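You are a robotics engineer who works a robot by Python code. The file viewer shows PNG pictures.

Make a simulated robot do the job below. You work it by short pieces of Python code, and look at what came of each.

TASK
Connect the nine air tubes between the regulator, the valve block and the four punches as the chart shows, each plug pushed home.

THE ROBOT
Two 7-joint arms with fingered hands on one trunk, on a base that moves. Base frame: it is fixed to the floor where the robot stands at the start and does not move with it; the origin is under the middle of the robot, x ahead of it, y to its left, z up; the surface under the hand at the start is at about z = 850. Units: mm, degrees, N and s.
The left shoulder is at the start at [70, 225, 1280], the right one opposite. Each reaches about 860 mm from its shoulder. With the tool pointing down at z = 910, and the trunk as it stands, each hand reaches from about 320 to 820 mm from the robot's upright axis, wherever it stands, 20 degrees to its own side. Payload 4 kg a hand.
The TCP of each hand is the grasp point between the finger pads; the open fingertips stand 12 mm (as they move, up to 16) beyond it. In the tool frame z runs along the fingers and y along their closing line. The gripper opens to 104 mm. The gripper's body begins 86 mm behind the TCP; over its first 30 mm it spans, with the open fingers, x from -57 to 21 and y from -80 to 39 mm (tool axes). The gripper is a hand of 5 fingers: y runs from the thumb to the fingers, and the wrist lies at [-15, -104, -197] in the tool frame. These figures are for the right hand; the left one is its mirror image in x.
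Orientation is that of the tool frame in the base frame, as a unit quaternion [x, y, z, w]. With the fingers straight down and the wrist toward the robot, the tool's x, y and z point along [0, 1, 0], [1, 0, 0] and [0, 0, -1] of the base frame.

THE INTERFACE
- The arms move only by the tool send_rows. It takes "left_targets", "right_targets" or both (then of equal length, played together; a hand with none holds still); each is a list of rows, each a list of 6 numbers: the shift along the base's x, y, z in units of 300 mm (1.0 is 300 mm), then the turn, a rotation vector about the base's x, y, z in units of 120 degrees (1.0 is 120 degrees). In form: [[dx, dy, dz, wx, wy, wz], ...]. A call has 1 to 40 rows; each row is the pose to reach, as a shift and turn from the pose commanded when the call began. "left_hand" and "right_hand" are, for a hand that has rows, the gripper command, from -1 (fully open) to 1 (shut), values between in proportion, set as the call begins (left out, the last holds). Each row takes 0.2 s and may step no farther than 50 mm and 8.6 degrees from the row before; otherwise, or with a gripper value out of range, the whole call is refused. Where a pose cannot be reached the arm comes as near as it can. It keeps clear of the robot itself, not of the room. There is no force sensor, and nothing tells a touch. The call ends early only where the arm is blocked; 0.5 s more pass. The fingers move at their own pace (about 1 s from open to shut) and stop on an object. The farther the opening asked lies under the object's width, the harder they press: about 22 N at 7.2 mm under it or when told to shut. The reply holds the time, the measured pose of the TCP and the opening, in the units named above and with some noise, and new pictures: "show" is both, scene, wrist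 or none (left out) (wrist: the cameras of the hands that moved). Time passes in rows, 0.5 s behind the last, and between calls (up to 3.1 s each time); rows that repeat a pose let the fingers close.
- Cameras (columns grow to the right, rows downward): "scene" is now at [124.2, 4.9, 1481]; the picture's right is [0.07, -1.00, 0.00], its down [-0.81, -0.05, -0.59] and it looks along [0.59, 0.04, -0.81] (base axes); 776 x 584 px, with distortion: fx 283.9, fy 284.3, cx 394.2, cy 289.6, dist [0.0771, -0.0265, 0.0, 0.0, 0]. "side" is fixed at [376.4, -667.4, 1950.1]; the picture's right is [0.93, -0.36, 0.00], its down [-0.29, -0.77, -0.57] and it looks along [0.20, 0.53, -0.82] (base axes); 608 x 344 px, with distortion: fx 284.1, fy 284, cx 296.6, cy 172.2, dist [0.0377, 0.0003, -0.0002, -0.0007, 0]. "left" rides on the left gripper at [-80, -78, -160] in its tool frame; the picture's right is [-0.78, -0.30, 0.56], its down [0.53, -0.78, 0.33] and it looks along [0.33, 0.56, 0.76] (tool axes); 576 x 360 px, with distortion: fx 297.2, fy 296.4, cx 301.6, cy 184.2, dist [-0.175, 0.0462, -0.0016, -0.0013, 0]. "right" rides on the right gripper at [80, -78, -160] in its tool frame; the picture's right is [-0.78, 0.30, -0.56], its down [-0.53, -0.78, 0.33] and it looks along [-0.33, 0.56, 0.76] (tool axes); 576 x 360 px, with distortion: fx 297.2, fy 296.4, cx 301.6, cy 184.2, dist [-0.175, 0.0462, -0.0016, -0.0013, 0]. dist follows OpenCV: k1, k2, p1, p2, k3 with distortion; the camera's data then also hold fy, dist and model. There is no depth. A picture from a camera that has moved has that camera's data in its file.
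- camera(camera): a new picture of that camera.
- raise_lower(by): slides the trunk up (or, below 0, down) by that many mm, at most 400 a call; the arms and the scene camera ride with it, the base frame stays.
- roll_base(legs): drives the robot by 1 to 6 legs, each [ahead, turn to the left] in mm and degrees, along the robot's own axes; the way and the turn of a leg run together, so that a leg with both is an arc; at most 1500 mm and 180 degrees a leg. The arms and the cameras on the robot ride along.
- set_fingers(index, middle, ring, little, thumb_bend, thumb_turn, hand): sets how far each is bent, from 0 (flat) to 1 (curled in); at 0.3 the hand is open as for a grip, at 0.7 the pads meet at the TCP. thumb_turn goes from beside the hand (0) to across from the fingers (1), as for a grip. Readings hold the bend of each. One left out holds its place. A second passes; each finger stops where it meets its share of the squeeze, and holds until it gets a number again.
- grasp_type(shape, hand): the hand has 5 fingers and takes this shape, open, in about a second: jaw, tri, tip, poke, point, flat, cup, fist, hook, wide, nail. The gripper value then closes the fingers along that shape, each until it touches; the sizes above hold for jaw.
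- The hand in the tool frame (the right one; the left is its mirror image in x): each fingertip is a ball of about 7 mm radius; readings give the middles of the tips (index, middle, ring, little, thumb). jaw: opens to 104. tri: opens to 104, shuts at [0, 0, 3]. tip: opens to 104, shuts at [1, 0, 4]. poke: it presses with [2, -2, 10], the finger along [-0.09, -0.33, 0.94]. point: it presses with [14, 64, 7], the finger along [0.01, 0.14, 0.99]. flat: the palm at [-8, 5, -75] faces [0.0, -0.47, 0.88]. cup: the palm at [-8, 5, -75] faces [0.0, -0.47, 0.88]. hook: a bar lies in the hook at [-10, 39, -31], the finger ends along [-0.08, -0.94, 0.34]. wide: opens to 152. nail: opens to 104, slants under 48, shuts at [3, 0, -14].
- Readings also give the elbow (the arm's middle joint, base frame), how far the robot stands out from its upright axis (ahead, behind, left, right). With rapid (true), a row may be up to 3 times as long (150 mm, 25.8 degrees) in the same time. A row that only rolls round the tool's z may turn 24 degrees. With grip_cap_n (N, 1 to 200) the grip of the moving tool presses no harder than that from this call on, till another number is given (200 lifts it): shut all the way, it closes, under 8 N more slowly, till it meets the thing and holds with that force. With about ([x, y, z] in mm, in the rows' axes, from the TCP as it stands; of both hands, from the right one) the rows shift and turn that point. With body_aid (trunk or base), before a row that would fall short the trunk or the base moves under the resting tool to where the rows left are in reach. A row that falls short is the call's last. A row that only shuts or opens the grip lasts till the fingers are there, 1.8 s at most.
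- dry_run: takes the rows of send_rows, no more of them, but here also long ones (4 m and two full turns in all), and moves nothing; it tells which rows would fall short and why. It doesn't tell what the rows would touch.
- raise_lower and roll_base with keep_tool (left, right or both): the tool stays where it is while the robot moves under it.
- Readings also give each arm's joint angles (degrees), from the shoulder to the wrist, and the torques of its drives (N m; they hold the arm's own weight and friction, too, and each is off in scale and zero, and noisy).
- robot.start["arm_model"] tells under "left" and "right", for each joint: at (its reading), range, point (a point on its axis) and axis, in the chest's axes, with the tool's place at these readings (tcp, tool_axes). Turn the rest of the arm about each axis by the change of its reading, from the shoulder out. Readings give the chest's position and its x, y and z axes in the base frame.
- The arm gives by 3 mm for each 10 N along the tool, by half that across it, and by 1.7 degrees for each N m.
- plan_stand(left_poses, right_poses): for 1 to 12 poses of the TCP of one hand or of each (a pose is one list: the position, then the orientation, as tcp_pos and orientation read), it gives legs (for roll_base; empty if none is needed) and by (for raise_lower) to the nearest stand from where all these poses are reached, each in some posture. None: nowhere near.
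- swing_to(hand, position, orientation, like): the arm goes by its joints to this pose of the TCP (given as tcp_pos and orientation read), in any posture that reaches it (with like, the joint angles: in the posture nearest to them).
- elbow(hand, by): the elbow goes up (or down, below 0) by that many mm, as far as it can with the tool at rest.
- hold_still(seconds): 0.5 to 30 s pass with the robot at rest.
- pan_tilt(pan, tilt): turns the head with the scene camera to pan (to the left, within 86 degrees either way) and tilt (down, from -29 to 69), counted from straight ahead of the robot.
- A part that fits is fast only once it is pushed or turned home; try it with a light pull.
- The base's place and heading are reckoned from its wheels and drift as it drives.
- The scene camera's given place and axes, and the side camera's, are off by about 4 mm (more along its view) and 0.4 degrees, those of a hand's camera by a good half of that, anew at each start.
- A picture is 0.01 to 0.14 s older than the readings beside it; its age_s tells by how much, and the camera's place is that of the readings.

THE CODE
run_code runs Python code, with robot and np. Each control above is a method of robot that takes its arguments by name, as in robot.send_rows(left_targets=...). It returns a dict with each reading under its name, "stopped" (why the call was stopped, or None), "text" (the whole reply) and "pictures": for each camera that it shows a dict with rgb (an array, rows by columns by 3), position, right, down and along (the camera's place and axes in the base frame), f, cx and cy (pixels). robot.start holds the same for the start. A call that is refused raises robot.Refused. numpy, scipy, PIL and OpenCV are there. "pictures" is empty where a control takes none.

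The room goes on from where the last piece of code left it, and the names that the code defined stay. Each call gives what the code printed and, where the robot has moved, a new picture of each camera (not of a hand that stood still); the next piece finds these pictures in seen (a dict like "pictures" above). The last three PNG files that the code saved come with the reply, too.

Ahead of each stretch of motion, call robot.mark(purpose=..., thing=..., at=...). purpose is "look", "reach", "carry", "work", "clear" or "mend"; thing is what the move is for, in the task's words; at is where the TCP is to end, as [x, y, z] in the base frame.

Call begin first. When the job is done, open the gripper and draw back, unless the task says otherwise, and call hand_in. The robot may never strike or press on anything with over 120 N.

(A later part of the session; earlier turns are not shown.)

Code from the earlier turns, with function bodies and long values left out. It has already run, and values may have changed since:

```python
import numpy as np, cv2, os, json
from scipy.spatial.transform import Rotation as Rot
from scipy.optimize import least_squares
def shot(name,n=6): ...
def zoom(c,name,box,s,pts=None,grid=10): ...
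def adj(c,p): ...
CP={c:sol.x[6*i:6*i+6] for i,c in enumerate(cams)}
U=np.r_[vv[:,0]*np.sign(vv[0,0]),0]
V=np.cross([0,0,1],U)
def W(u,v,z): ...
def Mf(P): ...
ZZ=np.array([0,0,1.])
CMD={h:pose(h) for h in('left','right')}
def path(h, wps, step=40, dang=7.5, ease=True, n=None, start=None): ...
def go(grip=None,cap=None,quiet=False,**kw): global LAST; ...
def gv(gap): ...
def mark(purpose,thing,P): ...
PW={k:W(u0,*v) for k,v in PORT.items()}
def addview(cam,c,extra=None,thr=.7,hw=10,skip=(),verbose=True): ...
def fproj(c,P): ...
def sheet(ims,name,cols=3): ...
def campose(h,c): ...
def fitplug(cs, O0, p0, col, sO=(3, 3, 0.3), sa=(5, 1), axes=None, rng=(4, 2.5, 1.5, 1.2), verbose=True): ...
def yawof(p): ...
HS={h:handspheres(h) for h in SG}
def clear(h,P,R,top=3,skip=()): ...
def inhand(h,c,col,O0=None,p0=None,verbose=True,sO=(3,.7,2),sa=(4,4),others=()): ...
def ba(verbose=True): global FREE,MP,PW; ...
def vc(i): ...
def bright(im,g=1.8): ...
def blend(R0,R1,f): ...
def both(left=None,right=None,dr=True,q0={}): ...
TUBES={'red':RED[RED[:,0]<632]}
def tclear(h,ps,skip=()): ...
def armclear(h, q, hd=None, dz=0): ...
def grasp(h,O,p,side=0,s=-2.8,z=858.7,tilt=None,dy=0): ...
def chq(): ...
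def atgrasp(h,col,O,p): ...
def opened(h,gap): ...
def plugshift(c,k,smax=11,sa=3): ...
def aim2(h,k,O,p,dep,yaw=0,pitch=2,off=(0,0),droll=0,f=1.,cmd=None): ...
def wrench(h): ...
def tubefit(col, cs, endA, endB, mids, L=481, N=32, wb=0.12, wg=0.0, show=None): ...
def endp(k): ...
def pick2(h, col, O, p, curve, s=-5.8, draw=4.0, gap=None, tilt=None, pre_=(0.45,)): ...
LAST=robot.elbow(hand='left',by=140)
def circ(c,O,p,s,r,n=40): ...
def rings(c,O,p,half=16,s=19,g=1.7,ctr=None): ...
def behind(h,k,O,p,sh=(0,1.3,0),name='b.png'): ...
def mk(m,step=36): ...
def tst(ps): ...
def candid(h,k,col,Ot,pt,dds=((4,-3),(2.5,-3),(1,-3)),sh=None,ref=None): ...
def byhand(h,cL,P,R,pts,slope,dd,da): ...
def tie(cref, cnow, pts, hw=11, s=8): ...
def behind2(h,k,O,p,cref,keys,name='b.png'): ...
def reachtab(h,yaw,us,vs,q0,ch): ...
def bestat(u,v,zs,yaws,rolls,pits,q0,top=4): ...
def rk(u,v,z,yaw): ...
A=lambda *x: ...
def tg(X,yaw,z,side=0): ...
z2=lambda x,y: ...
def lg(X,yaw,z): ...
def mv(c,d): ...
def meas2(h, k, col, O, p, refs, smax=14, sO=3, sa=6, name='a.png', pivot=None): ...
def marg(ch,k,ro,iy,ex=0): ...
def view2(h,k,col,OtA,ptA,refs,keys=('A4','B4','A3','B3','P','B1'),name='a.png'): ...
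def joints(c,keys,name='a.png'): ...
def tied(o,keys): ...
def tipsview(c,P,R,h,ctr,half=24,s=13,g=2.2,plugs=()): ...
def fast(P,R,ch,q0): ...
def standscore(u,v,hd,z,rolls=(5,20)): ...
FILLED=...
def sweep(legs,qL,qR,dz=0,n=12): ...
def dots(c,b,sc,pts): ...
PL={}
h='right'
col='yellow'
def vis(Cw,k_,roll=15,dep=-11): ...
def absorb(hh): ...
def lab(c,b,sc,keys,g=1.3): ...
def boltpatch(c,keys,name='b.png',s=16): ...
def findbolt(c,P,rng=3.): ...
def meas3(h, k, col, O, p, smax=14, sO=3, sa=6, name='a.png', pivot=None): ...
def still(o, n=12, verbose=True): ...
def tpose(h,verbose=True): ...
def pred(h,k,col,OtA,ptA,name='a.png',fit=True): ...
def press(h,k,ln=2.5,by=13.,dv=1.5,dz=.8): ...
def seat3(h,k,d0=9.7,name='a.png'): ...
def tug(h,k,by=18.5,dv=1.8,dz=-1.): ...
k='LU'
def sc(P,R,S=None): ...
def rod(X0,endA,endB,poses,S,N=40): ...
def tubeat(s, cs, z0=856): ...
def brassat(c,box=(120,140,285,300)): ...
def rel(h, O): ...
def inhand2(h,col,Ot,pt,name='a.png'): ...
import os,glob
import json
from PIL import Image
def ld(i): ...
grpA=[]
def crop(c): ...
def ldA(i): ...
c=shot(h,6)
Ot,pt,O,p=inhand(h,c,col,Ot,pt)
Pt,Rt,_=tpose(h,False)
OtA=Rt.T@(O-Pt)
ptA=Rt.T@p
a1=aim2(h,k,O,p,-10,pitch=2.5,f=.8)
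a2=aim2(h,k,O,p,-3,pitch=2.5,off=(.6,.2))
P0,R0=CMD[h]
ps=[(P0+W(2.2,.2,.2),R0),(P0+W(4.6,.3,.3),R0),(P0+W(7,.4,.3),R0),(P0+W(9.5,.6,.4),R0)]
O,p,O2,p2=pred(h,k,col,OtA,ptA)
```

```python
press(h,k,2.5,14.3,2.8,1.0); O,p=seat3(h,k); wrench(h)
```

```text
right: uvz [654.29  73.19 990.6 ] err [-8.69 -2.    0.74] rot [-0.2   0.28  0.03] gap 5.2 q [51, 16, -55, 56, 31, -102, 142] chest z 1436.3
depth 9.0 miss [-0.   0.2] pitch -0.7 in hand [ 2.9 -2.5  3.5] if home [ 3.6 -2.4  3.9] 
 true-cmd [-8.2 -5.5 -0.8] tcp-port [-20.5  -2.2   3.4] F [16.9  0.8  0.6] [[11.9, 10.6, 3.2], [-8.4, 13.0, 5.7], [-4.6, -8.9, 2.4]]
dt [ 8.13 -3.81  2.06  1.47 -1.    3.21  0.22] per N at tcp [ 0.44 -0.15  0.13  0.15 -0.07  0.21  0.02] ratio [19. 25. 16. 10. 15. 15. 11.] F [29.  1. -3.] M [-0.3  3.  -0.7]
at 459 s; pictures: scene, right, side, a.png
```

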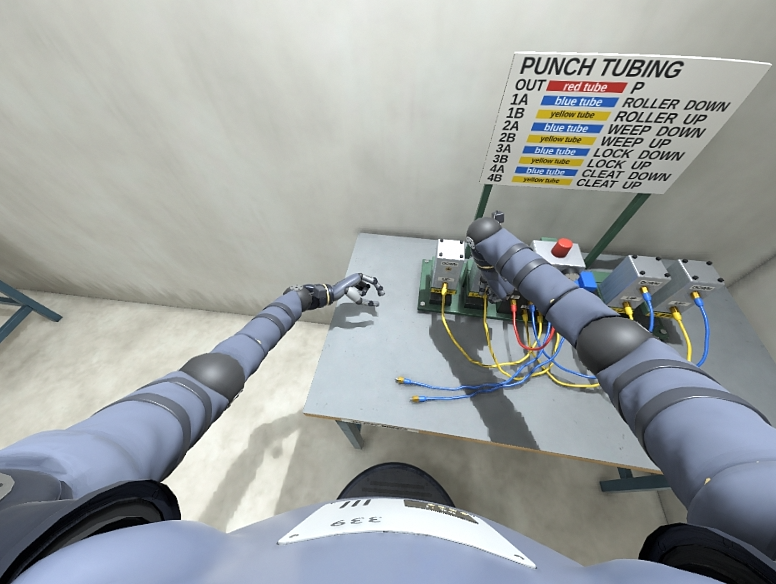

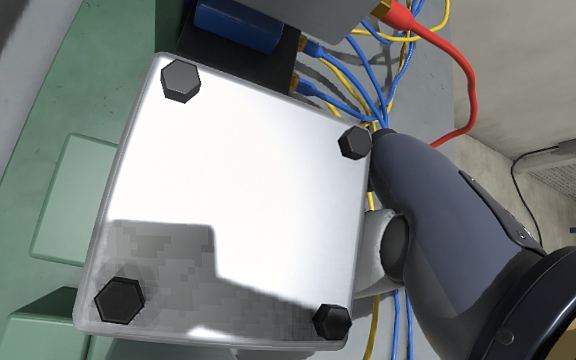

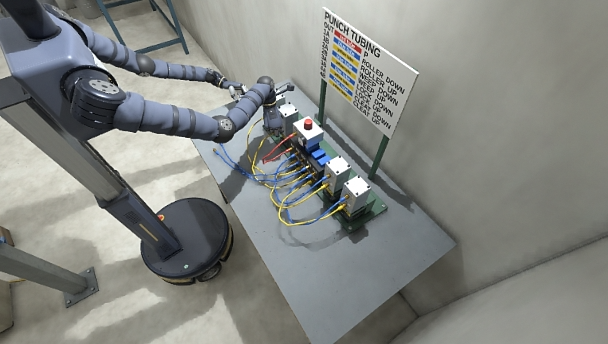

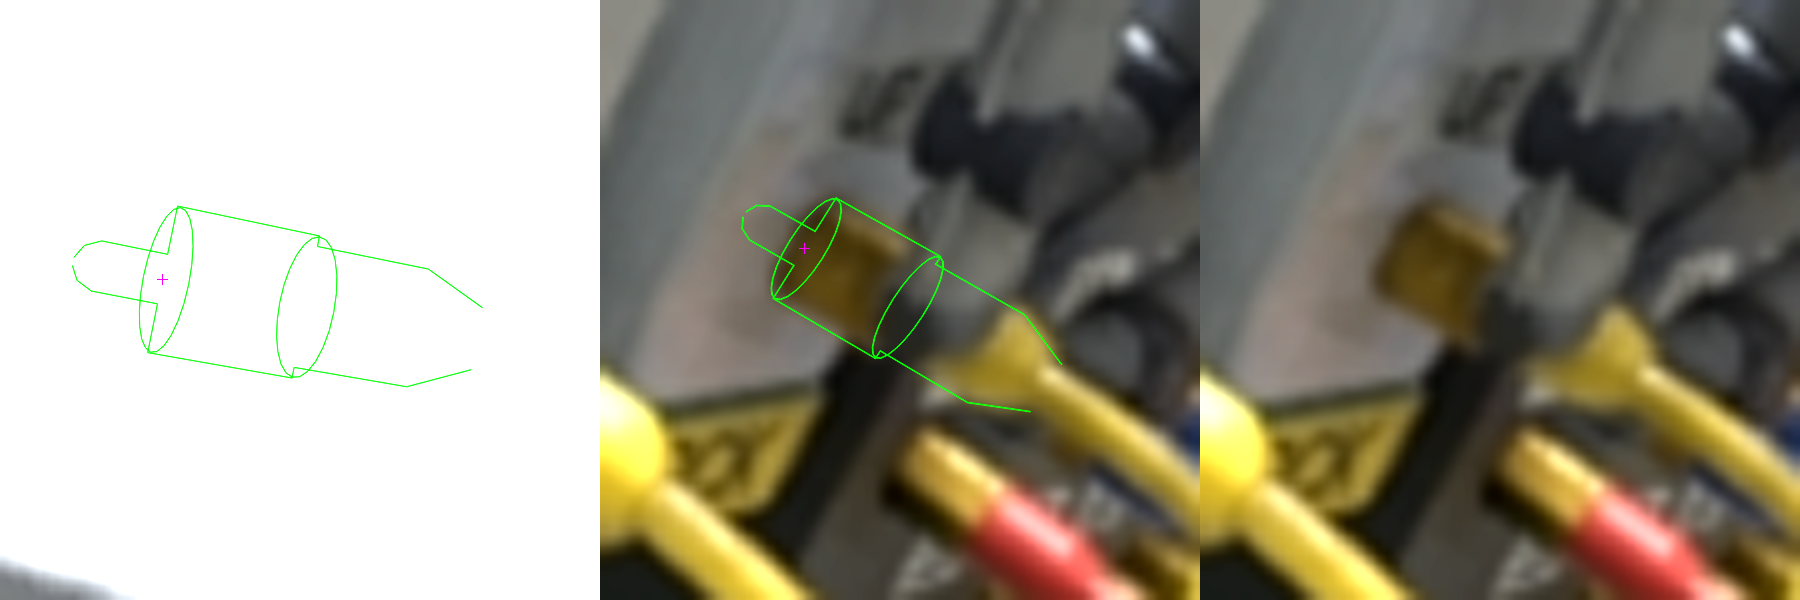

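```python
tug(h,k,16.5,4.2,-1.4); O,p=seat3(h,k); wrench(h)
```

```text
right: uvz [652.18  72.98 990.1 ] err [5.7  1.98 1.64] rot [ 0.07 -0.89  0.14] gap 4.3 q [49, 18, -54, 62, 31, -103, 143] chest z 1436.1
depth 8.5 miss [ 0.1 -0.3] pitch 1.0 in hand [ 4.9 -2.9  4.7] if home [ 6.1 -3.2  4.1] 
 true-cmd [ 5.7 -1.4  0.6] tcp-port [-23.1  -2.3   3.4] F [-8.1  2.6  0.3] [[11.9, 10.6, 3.2], [-8.4, 13.0, 5.7], [-1.2, -9.1, 3.0]]
dt [-3.41 -0.91 -0.96 -1.04  1.07 -1.84 -0.39] per N at tcp [ 0.43 -0.15  0.14  0.14 -0.07  0.21  0.02] ratio [ -8.   6.  -7.  -8. -15.  -9. -19.] F [-2.  3. -1.] M [-0.1  1.5 -0.4]
at 460 s; pictures: scene, left, side, a.png
```

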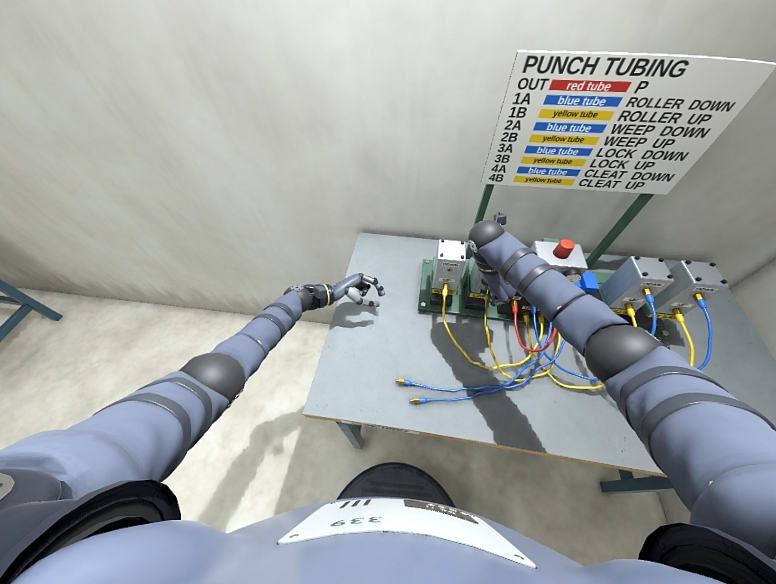

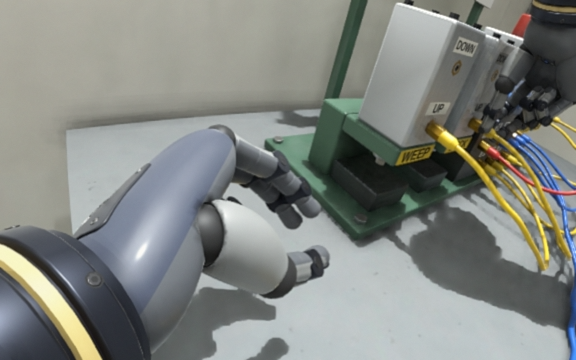

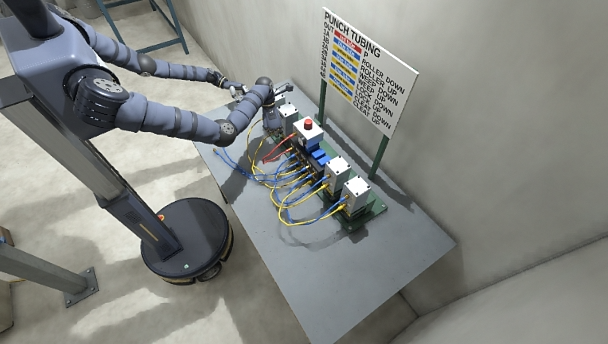

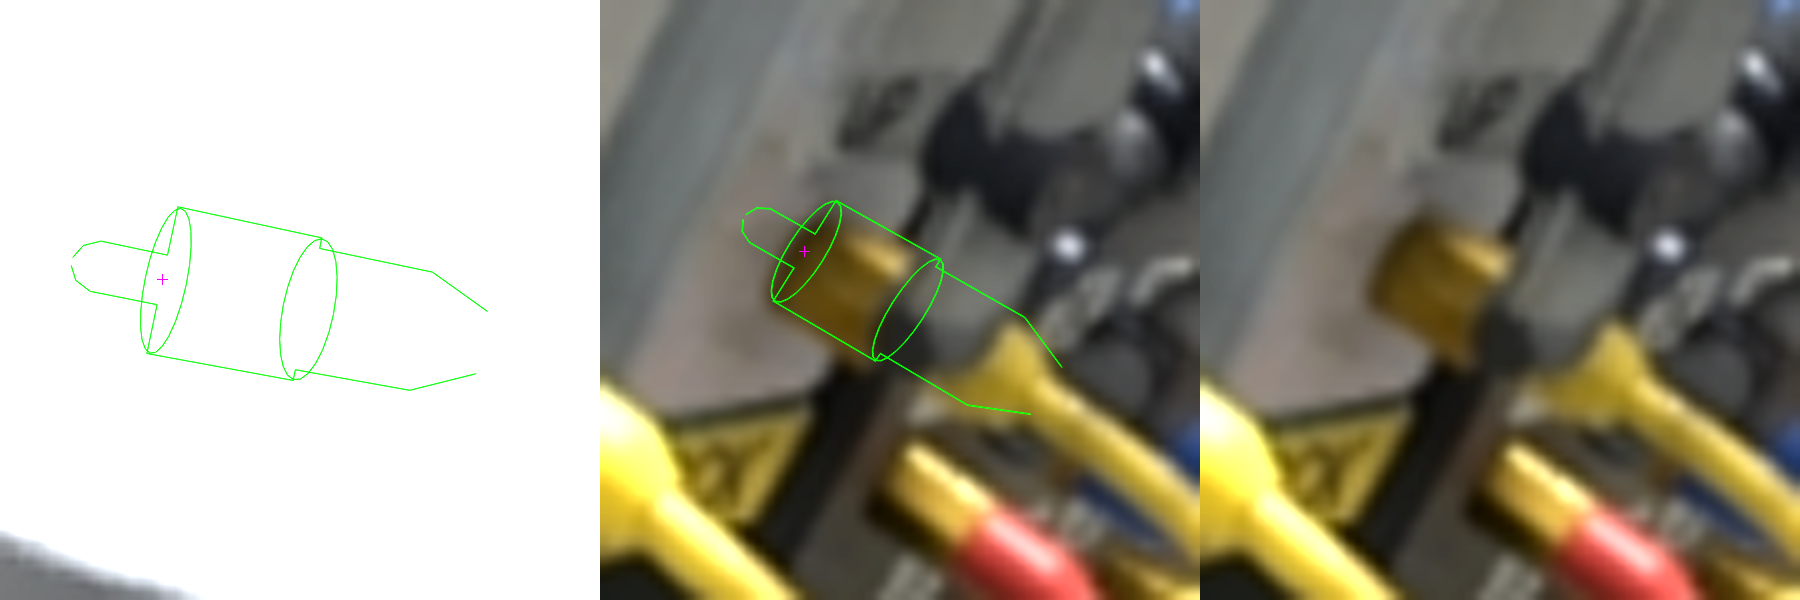

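```python
FILLED.append('LU') if isinstance(FILLED,list) else FILLED.add('LU')
cS=adj(shot('scene',20),CP['scene']); cL=still('left'); cD=adj(shot('side',16),CP['side']); cR=tpose(h,False)[2]
sheet([bright(zoom(cS,None,(385,300,600,415),8.5,grid=0),1.15)],'a.png')
sheet([bright(zoom(cL,None,(470,130,576,360),4,grid=0),1.2),bright(zoom(cR,None,(320,0,460,360),2.55,grid=0),1.4),bright(zoom(cD,None,(210,125,320,205),6,grid=0),1.1)],'b.png',3)
```

```text
still [[3.29, -1.5, 0.97], [1.09, -0.27, 0.93], [1.93, -1.05, 1.0]]
at 460 s; pictures: a.png, b.png
```

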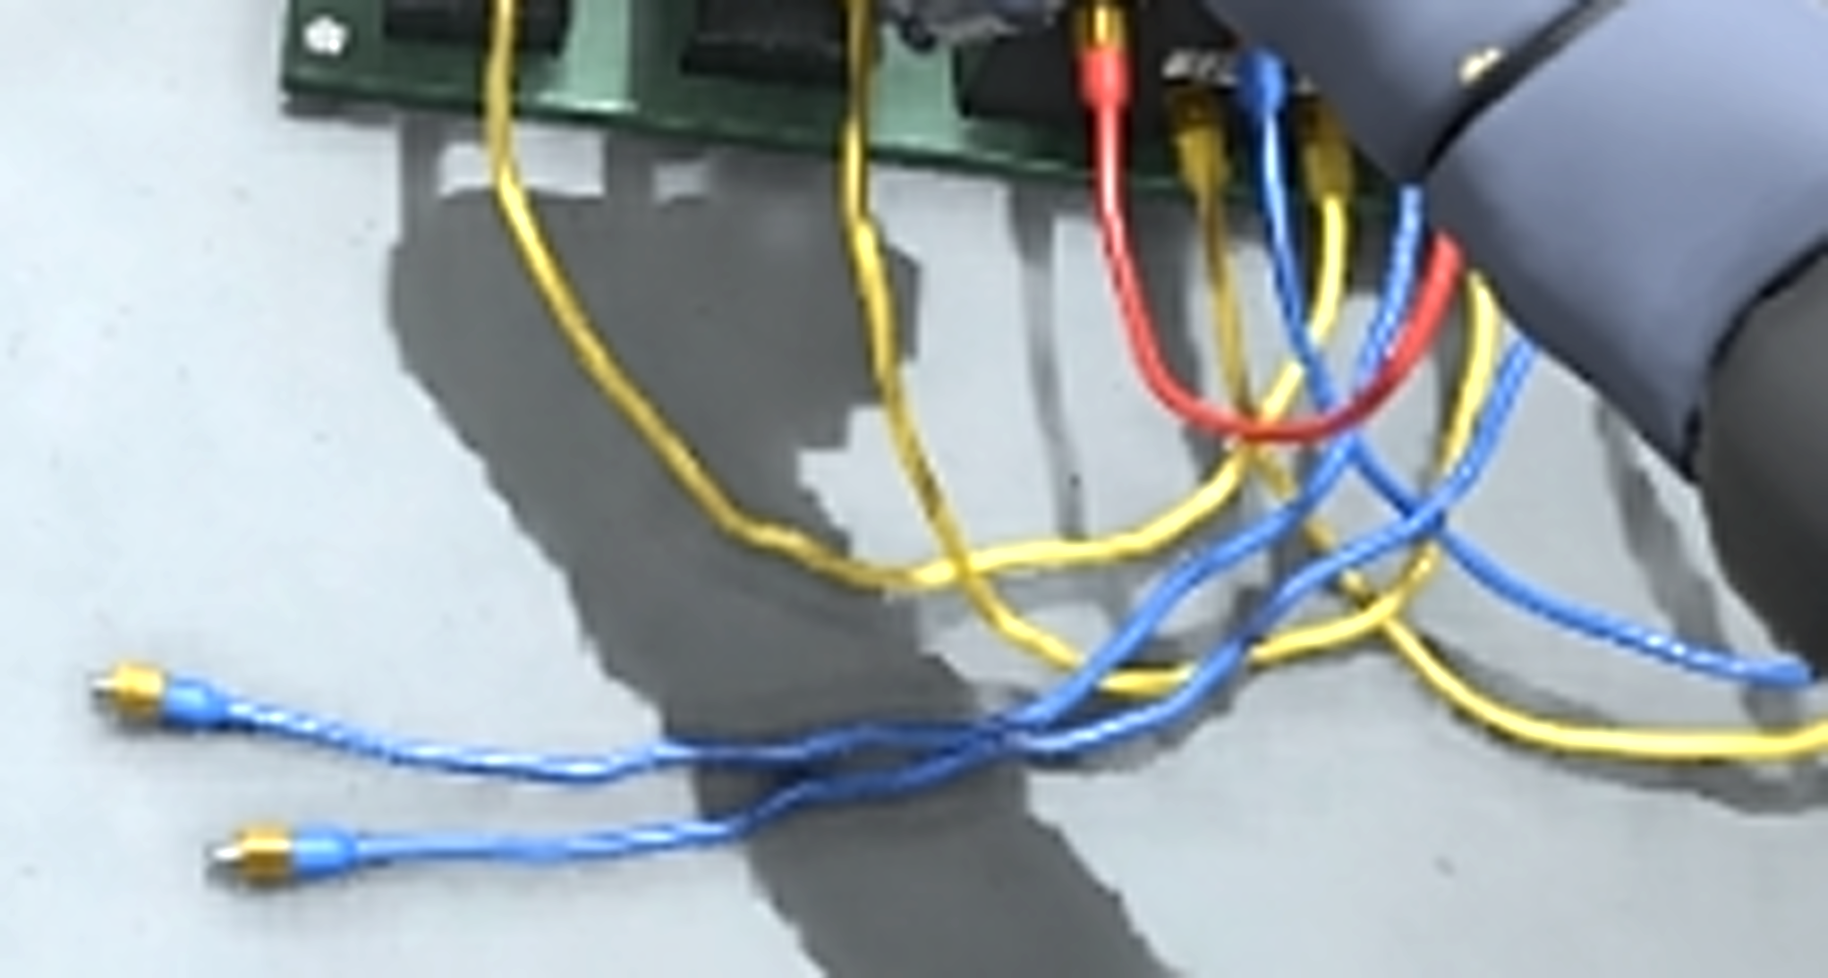

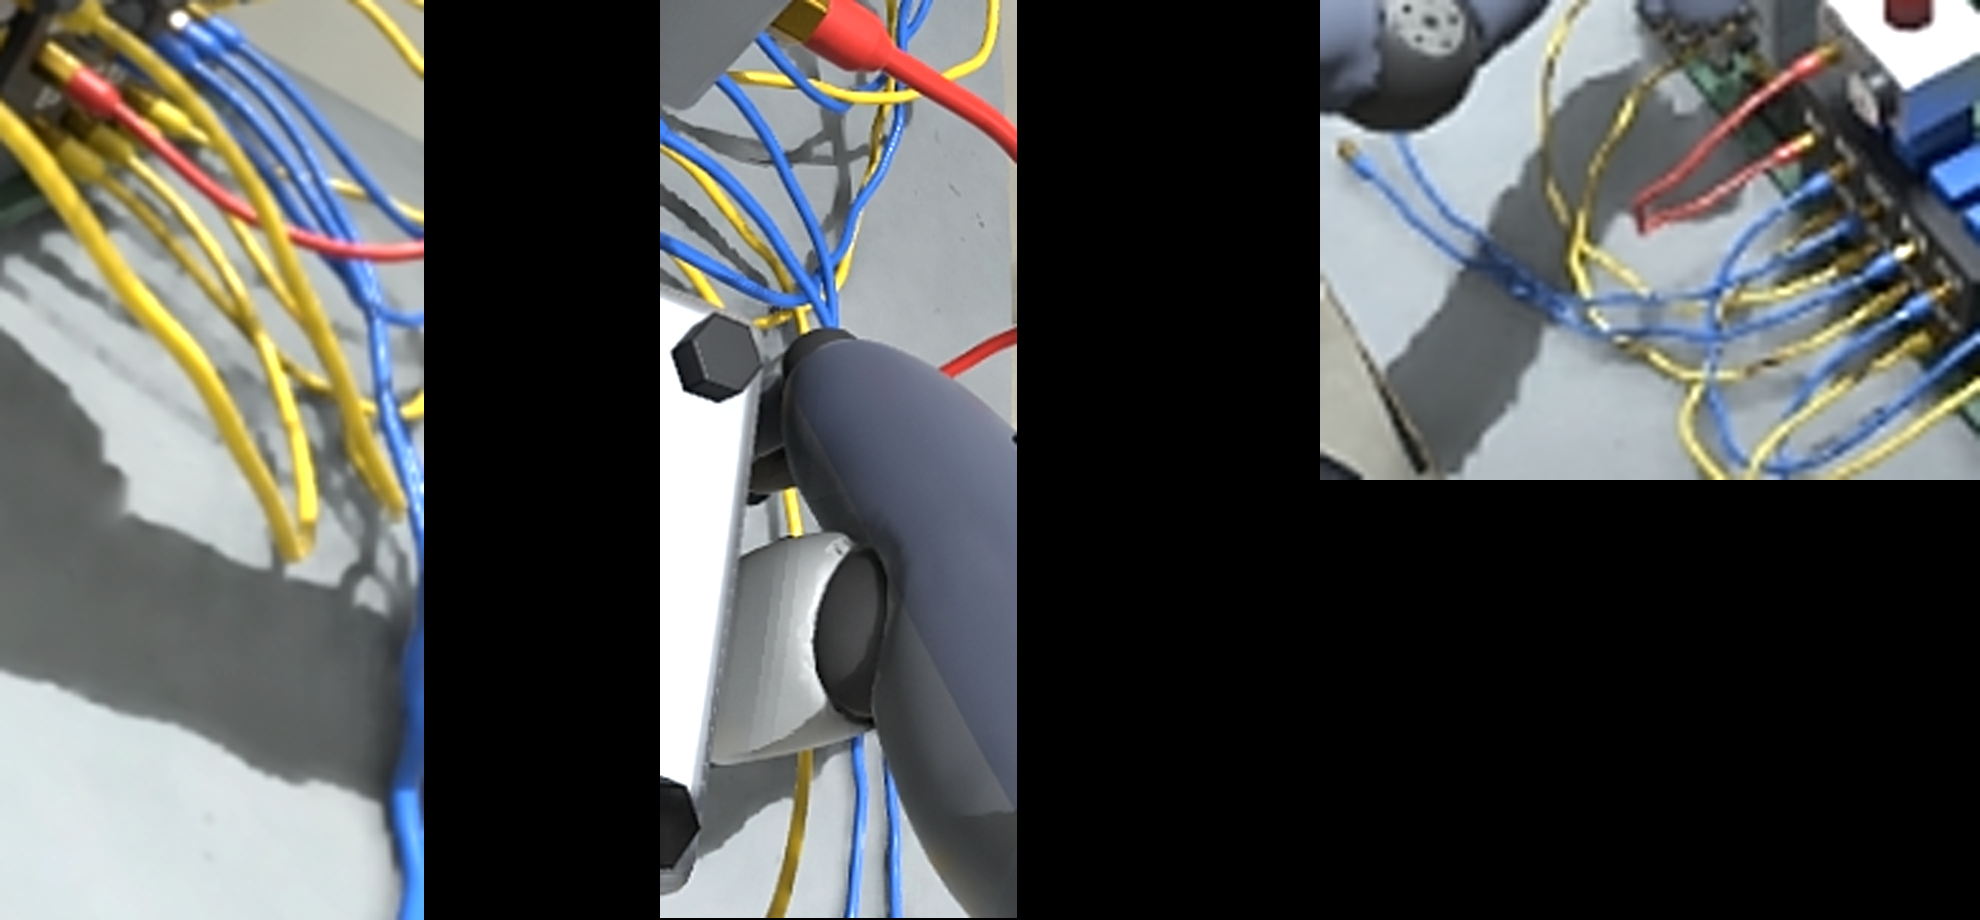

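```python
TUBES['y2']=tubefit('yellow',[cS,cL],endp('B3'),endp('LU'),[(590,-146,889),(540,-138,877),(495,-110,865),(468,-55,858),(468,0,872),(500,42,915),(565,68,962)])
TUBES['y1']=tubefit('yellow',[cL,cS],endp('B2'),endp('WU'),[(590,-96,889),(549,-72,874),(521,-34,861),(500,14,856),(496,62,868),(505,103,896),(524,140,932),(552,168,960),(595,182,978)])
for key in('bc','bd'):
    PL[key]=fitplug([cS],*PL[key],'blue',sO=(3,3,.3),rng=(5,3,1.5,1.2),verbose=False); print(key,Mf(PL[key][0]),yawof(PL[key][1]))
print(np.round(TUBES['y2'][::7]).astype(int).tolist())
O,p=PL['bd']; Gh=grasp(h,O,p,side=-.5,s=-4.8,z=884); P0,R0=CMD[h]
keep=HS[h]; HS[h]=opened(h,21); st=(P0+W(2,0,1),R0)
wps=[(P0+W(-12,0,20),R0),(W(575,100,1020),blend(R0,Gh[1],.25)),(W(480,165,985),blend(R0,Gh[1],.65)),(W(402,210,925),blend(R0,Gh[1],.97)),Gh]
ps=path(h,wps,step=45,dang=8.2,start=st)
qs=both(right=ps); print(tclear(h,ps)); print([clear(h,*q,top=1)[0] for q in ps[:4]]); HS[h]=keep; print([armclear(h,q)[1] for q in qs['right'][-4:]])
```

```text
bc [425.14 267.56 858.3 ] 83.08505604413538
bd [384.23 223.54 858.3 ] 99.26519060209993
[[638, -152, 899], [591, -146, 887], [545, -134, 873], [506, -107, 865], [483, -64, 863], [474, -17, 873], [488, 23, 895], [518, 49, 924], [555, 66, 953], [597, 73, 976]]
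right 17 margin 14 end q [  54   24 -126  106   -5  -71  124] clear (6.6, 'plugLU', 24)
arms apart 218 at 10
['every row is in reach']
{'red': (62, 0), 'y3': (147, 0), 'bb': (113, 0), 'y4': (250, 0), 'ba': (229, 0), 'y2': (14, 0), 'y1': (50, 9), 'bc': (18, 16), 'bd': (20, 16)}
[(6.6, 'plugLU', 24), (15.8, 'plugLU', 24), (28.5, 'plugLU', 24), (40.6, 'plugLU', 24)]
[(75, 'bc'), (56, 'bc'), (29, 'bc'), (17, 'bd')]
at 460 s; pictures: scene, side
```

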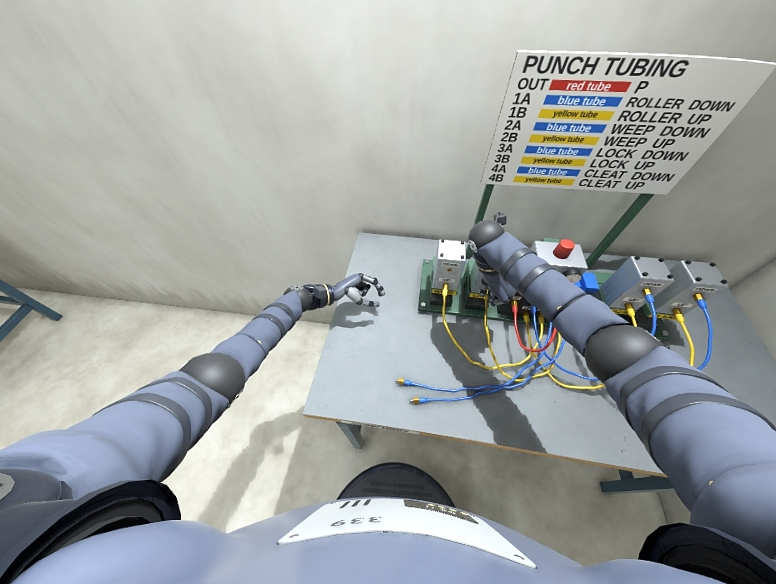

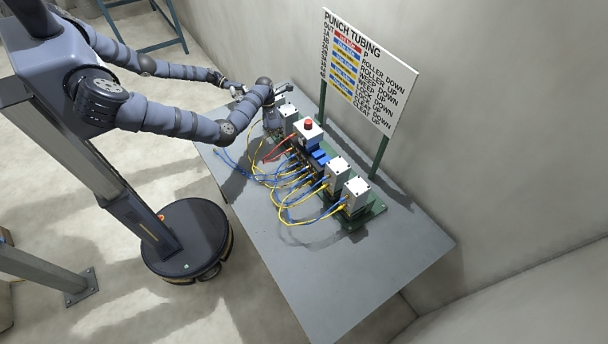

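```python
mark('clear','yellow tube: LOCK UP',ps[1][0]); go(right=[(P0+W(3,.5,0),R0),(P0+W(2,.5,1),R0)],grip=gv(20.5),quiet=True)
ps=path(h,wps,step=45,dang=8.2); k='LD'; col='blue'
mark('reach','blue tube: LOCK DOWN',grasp(h,O,p,side=-8.5,s=-4.8,z=861.2)[0]); go(right=ps); print(LAST[h+'_fingertips'])
O,p=atgrasp(h,col,O,p)
iL=addview('left',shot('left',12),hw=6); ba(True); cv=vc(iL); cL=cv
for k_ in('WU','LU','P','OUT'):
    d,O_,p_=plugshift(cL,k_); print(k_,Mf(d).round(1),np.degrees(np.arcsin(p_[2])).round(1))
joints(cL,['WU','LU','P'],'b.png')
```

```text
right: uvz [381.35 218.11 886.4 ] err [-3.2  0.1  2.4] rot [0.26 0.43 0.1 ] gap 21.8 q [36, 32, -103, 106, -11, -68, 104] chest z 1435.8
[[9.0, 17.4, 3.8], [-8.6, 18.0, 4.0], [-24.7, -6.6, -54.8], [-37.5, -7.6, -62.2], [0.3, -17.7, 2.9]]
plug [386.55 223.53 858.33] yaw 98.1 in hand [ 3.05  4.09 27.64] [1.26 0.18] tips z [np.float64(883.3), np.float64(881.2), np.float64(882.9)]
left 2 {'WD': [-0.1, -0.5], 'LD': [-0.2, -0.4]}
rms 0.48 MP [ 675.31   13.48  -63.94   43.99  950.79  898.84  -19.99  940.67  -49.92 1067.44] EP [array([6.53, 8.13, 0.72])] L [ 0.45  2.95 -3.18 -0.17  0.11  0.2 ] R [ 0.95 -0.48  4.71  0.04  0.2   0.2 ] last [-0.05 -0.18 -0.03  0.02 -0.01 -0.01]
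WU [-1.6 -0.2 -1.3] 1.9
LU [-0.5 -0.4  1.2] 1.6
P [-1.2 -0.4  0.4] 2.7
OUT [-1.5 -0.3  1. ] -0.2
at 465 s; pictures: scene, right, side, a.png, b.png
```

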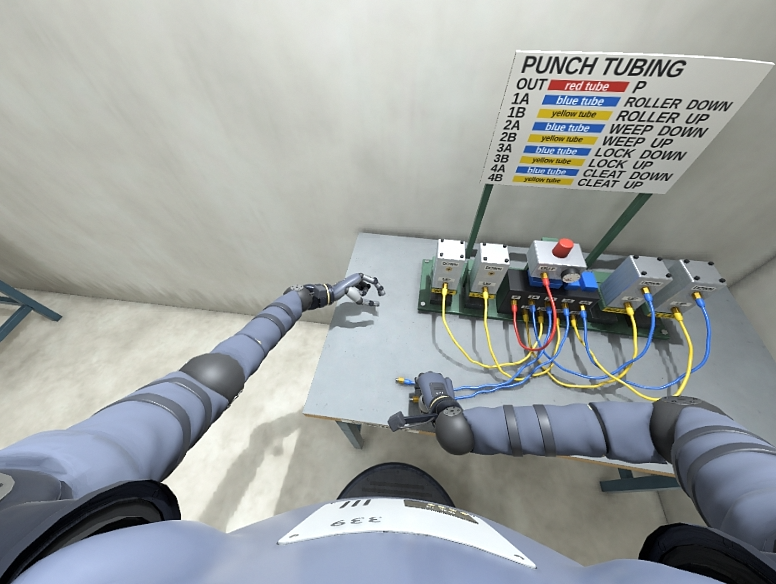

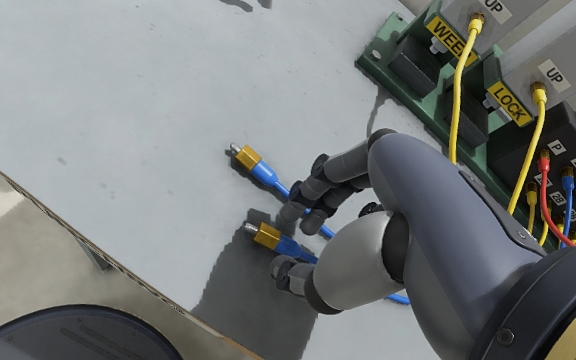

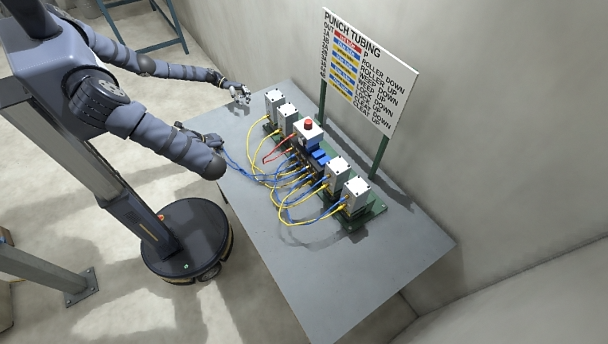

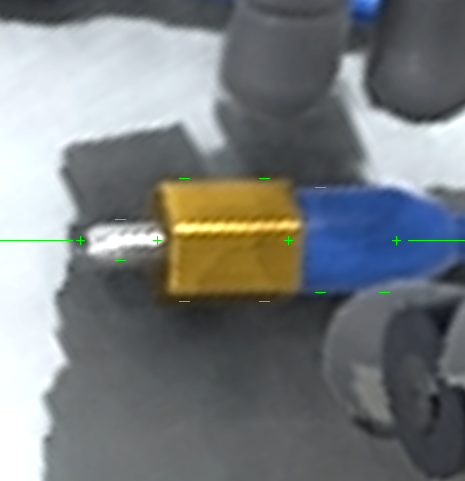

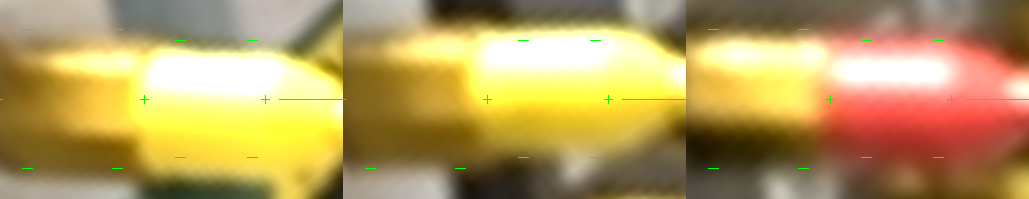

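```python
jl=sorted(glob.glob('/workdir/runs/start0/pics/*_left.json'),key=lambda f:int(os.path.basename(f).split('_')[0]))[-400:]
gl=[]
for f in jl:
    j=json.load(open(f)); P=np.array(j['position'] if 'position' in j else j['camera']['position'])
    if not gl or np.linalg.norm(gl[-1][0]-P)>1e-6: gl.append([P,[]])
    gl[-1][1].append(f[:-5]+'.png')
gl=[g for g in gl if len(g[1])>=8 and Mf(g[0])[1]>450 and Mf(g[0])[0]>500]; ims=[]
for i,g in enumerate(gl):
    im=np.mean([np.array(Image.open(q).convert('RGB')) for q in g[1][:12]],0)[100:160,415:465].astype(np.uint8); im=cv2.resize(im,None,fx=6,fy=6,interpolation=cv2.INTER_CUBIC); cv2.putText(im,str(i),(5,25),0,.8,(255,0,255),2); ims.append(im)
sheet(ims[-18:],'b.png',6)
P,R=campose(h,shot(h,1)); print(Mf(P-CMD[h][0]))
```

```text
[-1.83  1.72  1.92]
at 465 s; pictures: b.png
```

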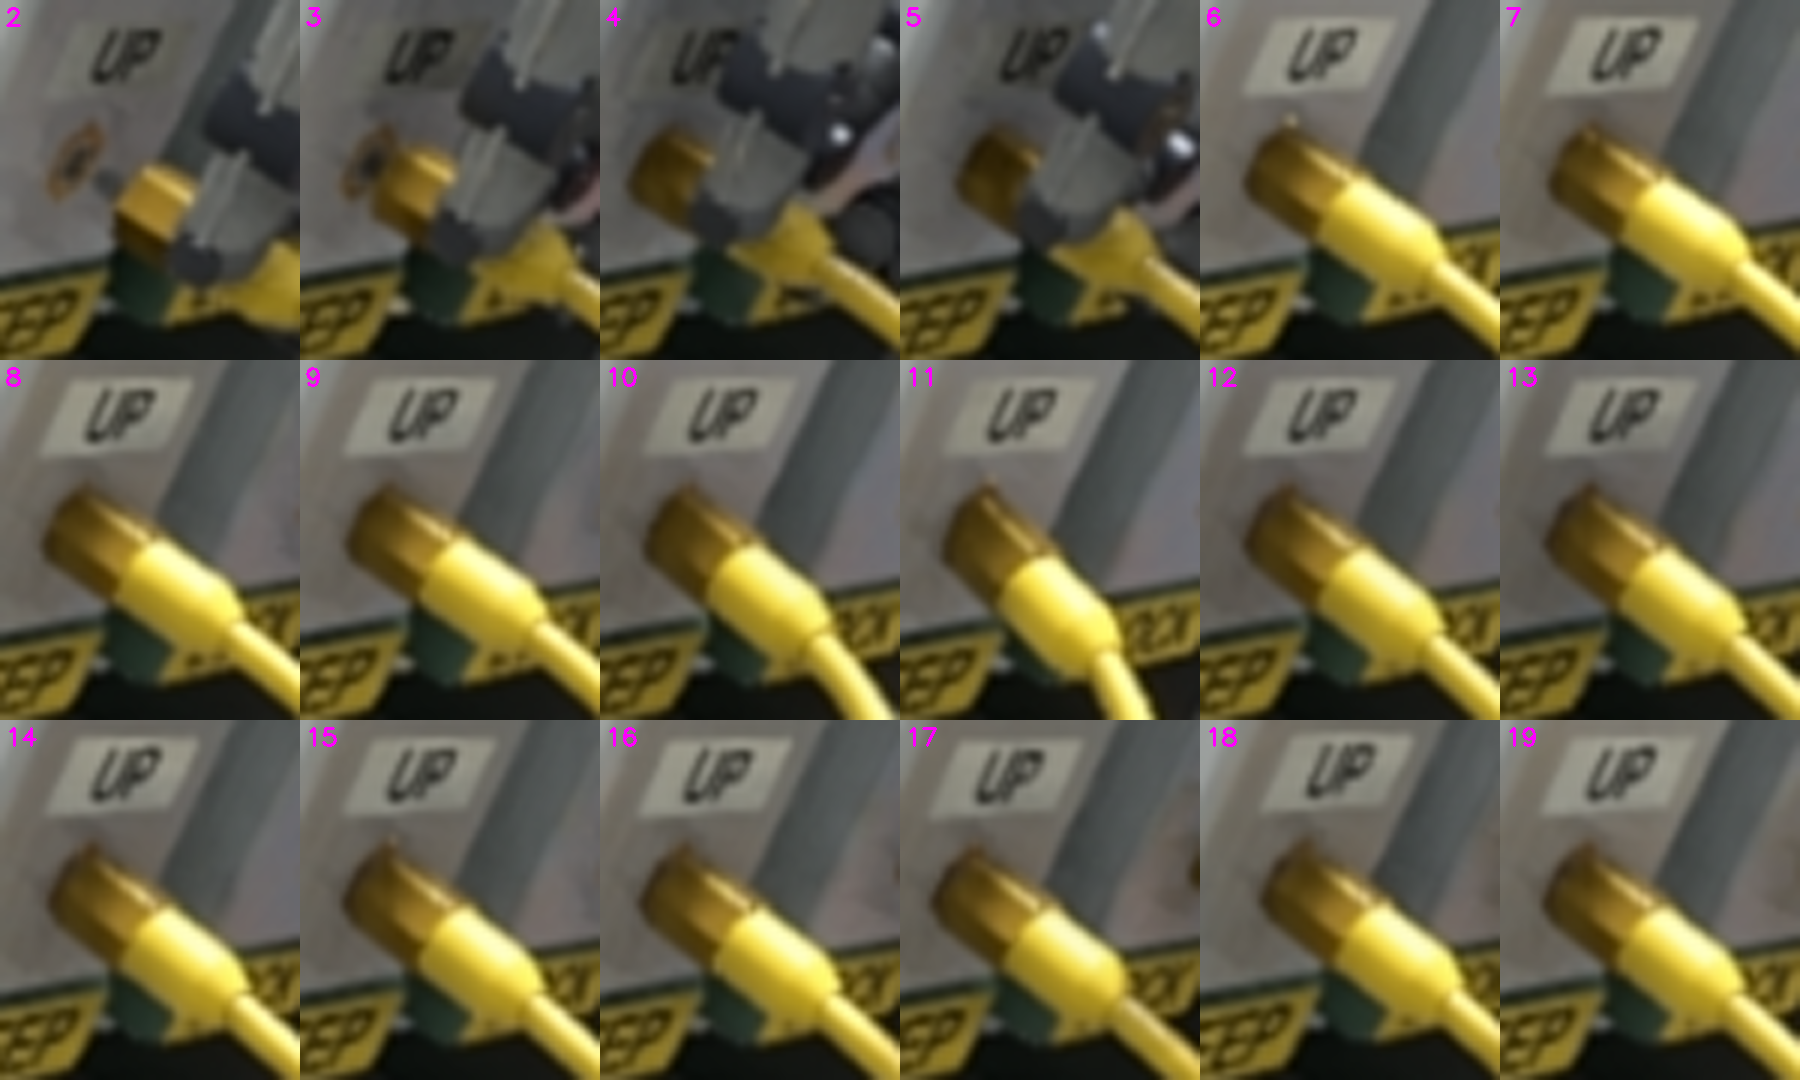

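```python
def camA(i):
    j=json.load(open(grpA[i][1][0][:-4]+'.json')); c={k_:(np.array(v) if isinstance(v,list) else v) for k_,v in j.items()}
    c['rgb']=np.mean([np.array(Image.open(f).convert('RGB')) for f in grpA[i][1][:10]],0).astype(np.uint8); return c
for i in range(239,262): print(i,Mf(grpA[i][0]).round(),len(grpA[i][1]),end=' | ')
c=camA(258); print(c.keys())
cN=adj(shot(h,12),CP[h])
sheet([bright(zoom(camA(258),None,(20,0,200,180),4,grid=0),1.4),bright(zoom(camA(261),None,(0,0,180,180),4,grid=0),1.4)],'a.png',2)
sheet([bright(zoom(camA(239),None,(485,55,535,115),12,grid=0),1.4),bright(zoom(cN,None,(452,0,502,60),12,grid=0),1.4),bright(zoom(cN,None,(515,65,565,125),12,grid=0),1.4)],'b.png',3)
```

```text
239 [ 404.  351. 1052.] 16 | 240 [ 398.  344. 1028.] 3 | 241 [ 393.  344. 1029.] 14 | 242 [ 686.   93. 1171.] 20 | 243 [ 711.   93. 1170.] 1 | 244 [ 711.   93. 1170.] 6 | 245 [ 723.   94. 1169.] 14 | 246 [ 585.  281. 1052.] 1 | 247 [ 585.  281. 1052.] 1 | 248 [ 585.  281. 1052.] 1 | 249 [ 585.  281. 1052.] 1 | 250 [ 583.  282. 1052.] 1 | 251 [ 583.  280. 1052.] 1 | 252 [ 583.  281. 1052.] 9 | 253 [ 580.  287. 1032.] 3 | 254 [ 580.  288. 1031.] 5 | 255 [ 569.  268. 1031.] 1 | 256 [ 569.  268. 1030.] 1 | 257 [ 567.  173. 1030.] 13 | 258 [ 604.  200. 1049.] 7 | 259 [ 605.  213. 1029.] 3 | 260 [ 602.  217. 1029.] 12 | 261 [ 598.  195. 1051.] 9 | dict_keys(['position', 'right', 'down', 'along', 'f', 'cx', 'cy', 'fy', 'dist', 'model', 'age_s', 'rgb'])
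at 465 s; pictures: a.png, b.png
```

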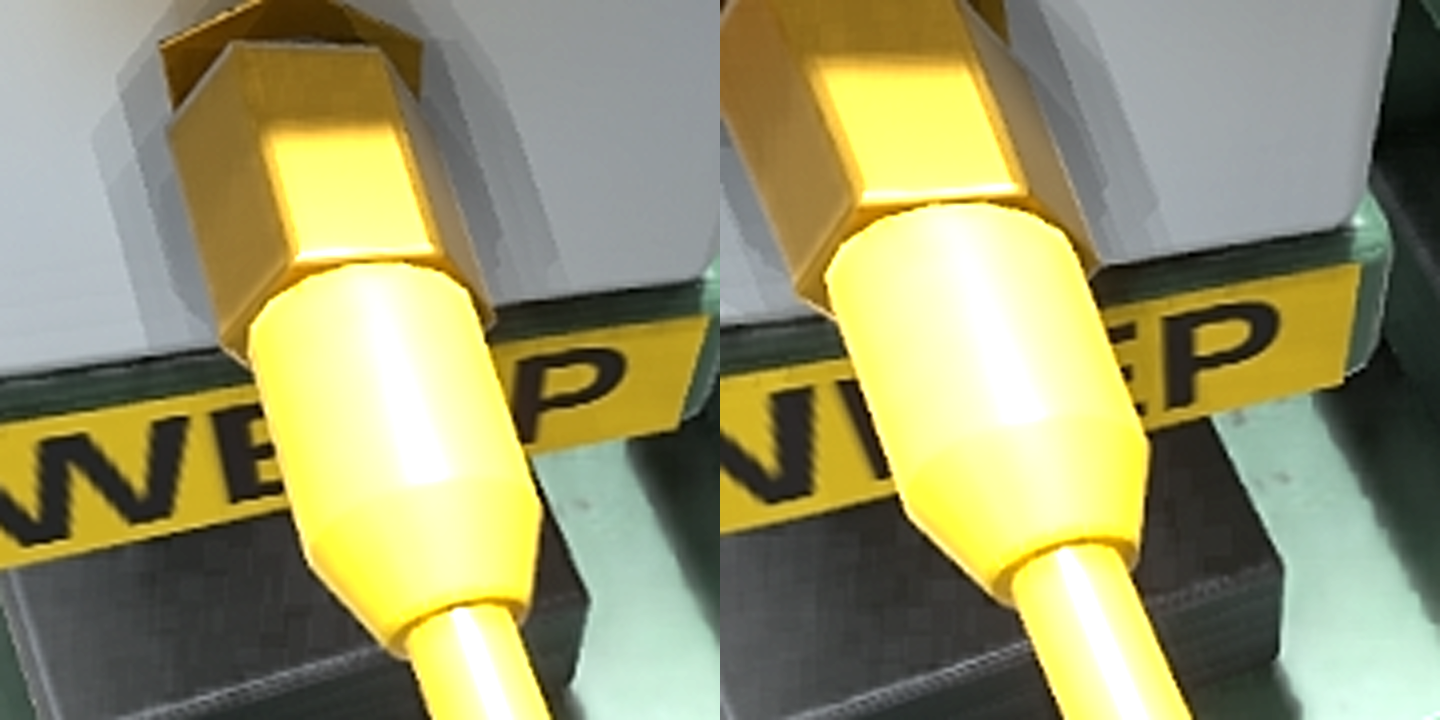

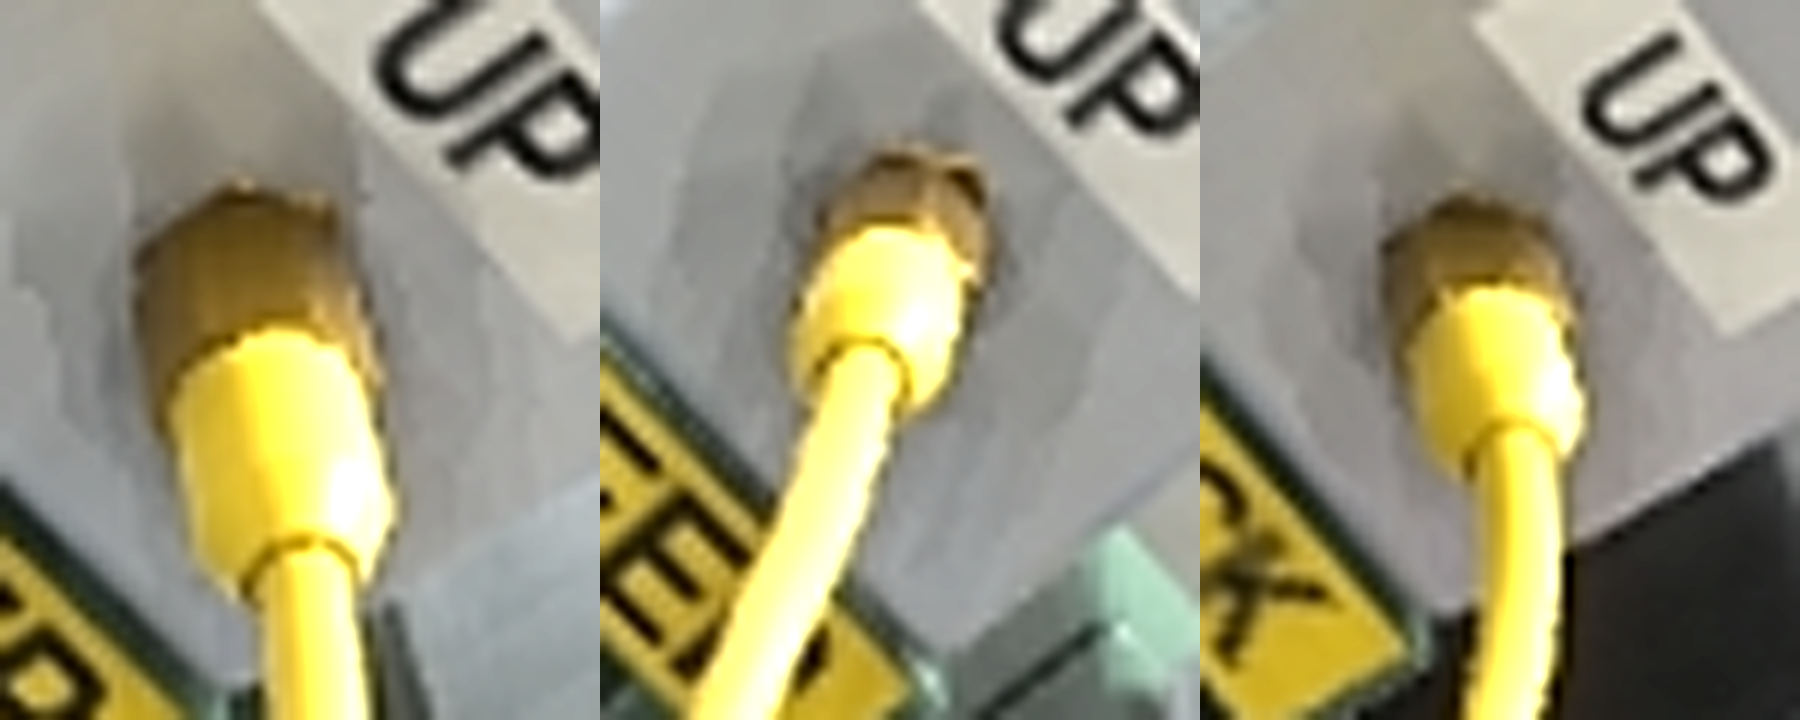

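```python
c=adj(camA(258),CP['right']); px=lambda X,Y:np.array([X/4+20-.5,Y/4-.5])
port=[(px(160,43),30),(px(424,42),-30)]
plug=[(px(232,43),0,30),(px(381,47),0,-30),(px(168,127),0,90),(px(297,258),-16.3,30),(px(437,252),-16.3,-30),(px(219,330),-16.3,90),(px(495,318),-16.3,-90)]
def mdl(x):
    cc=adj(c,x[:6]); Rp=x[6]; Rh=x[7]; Q=Rot.from_rotvec(np.radians(W(*x[11:14]))).as_matrix(); F=PW['WU']+W(*x[8:11])
    A=[PW['WU']+Rp*(np.sin(np.radians(a*2))*V+np.cos(np.radians(a*2))*ZZ) for _,a in port]
    B=[F+Q@(s*U+Rh*(np.sin(np.radians(a))*V+np.cos(np.radians(a))*ZZ)) for _,s,a in plug]
    return cc,np.array(A+B),F,Q@U
def f(x):
    cc,X,F,p_=mdl(x); e=(fproj(cc,X)-np.array([q[0] for q in port+plug])).ravel()/.7; T=F+p_*5-PW['WU']
    return np.r_[e,x[:3]/1.2,x[3:6]/.2,(x[6]-7.8)/.5,(x[7]-7.5)/.3,Mf(T)[1:]/.5]
s=least_squares(f,np.r_[np.zeros(6),7.8,7.5,np.zeros(6)]); sd=np.sqrt(np.diag(np.linalg.inv(s.jac.T@s.jac))); cc,X,F,p_=mdl(s.x)
print('face-port',s.x[8:11].round(2),'+-',sd[8:11].round(2),'yaw %.1f pitch %.1f'%(yawof(p_),np.degrees(np.arcsin(p_[2]))),'R',s.x[6:8].round(2),'cam',s.x[:6].round(2),'res',s.fun[:18].round(1))
```

```text
face-port [-1.91  0.27 -0.64] +- [0.62 0.19 0.48] yaw -3.1 pitch 3.3 R [8.6 7.8] cam [ 0.65  0.26 -0.61  0.02  0.01 -0.  ] res [ 0.2  0.3 -0.3 -0.2  1.6 -1.4 -1.   0.3  0.1 -0.7 -1.  -1.   0.9 -0.9  0.9  3.1 -1.4  0.5]
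at 465 s; pictures: none, as the robot has not moved
```

```python
P,R=campose(h,shot(h,1)); absorb(h); O,p=atgrasp(h,col,O,p); O=rel(h,O)-.8*p
G=grasp(h,O,p,side=-8.5,s=-4.8,z=861.2); print(Mf(G[0]),tclear(h,[grasp(h,O,p,side=-.5,s=-4.8,z=869),G],skip=('bd',))['bc'])
G2,Ot,pt=pick2(h,col,O,p,[(-.5,869),(-4.5,864.5),(-8.5,861.2)],s=-4.9,draw=5.5,gap=20)
c=shot(h,6); Ot,pt,O,p=inhand(h,c,col,Ot,pt,sO=(3,3,.5),sa=(8,1)); sheet([crop(ldA(233)),crop(ldA(241)),crop(c)],'b.png',3)
```

```text
plug [386.6  223.54 858.35] yaw 98.1 in hand [ 3.03  4.16 27.62] [ 1.26 -0.1 ] tips z [np.float64(883.3), np.float64(881.2), np.float64(882.9)]
reading off by [0.7 0.8 0. ]
[378.53 215.52 861.2 ] (11, 0)
right: uvz [381.04 216.05 861.4 ] err [2.5  0.63 0.2 ] rot [ 0.3  -0.42  0.44] gap 22.3 q [33, 31, -102, 102, -14, -66, 106] chest z 1435.9
right: uvz [375.14 213.76 859.8 ] err [ 2.05 -0.89 -1.3 ] rot [ 0.3  -0.42  0.34] gap 14.0 q [32, 31, -103, 102, -15, -66, 106] chest z 1435.8
[0.66, 0.67, 1.0, 1.0, 0.66, 1.0] [[7.6, 12.7, 3.2], [-7.6, 13.7, 1.9], [-25.0, -5.0, -64.6], [-36.4, -6.5, -70.1], [1.2, -9.8, 1.3]]
plug [375.24 220.55 858.98] yaw 102.3 pitch 0.7 x [ 2.56 -0.22 -0.09 -4.   -0.63 -0.07] sd [0.19 0.24 0.49 0.68 0.89] n [29] cost 13.2
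right in hand (p,y,d): joint [ 6.46 -0.22  3.41] dir deg [-3.99 -0.63] | index [ 7.89 12.7   2.39] middle [-7.36 13.7   2.68] thumb [ 1.33 -9.8   1.17]
plug [375.19 220.64 859.08] yaw 102.7 pitch 1.3 x [ 0.09 -0.04 -0.1  -0.34 -0.61 -0.09] sd [0.18 0.24 0.48 0.69 0.88] n [29] cost 10.8
right in hand (p,y,d): joint [ 6.55 -0.25  3.31] dir deg [-4.32 -1.24] | index [ 7.89 12.7   2.39] middle [-7.36 13.7   2.68] thumb [ 1.33 -9.8   1.17]
at 467 s; pictures: scene, right, side, a.png, b.png
```

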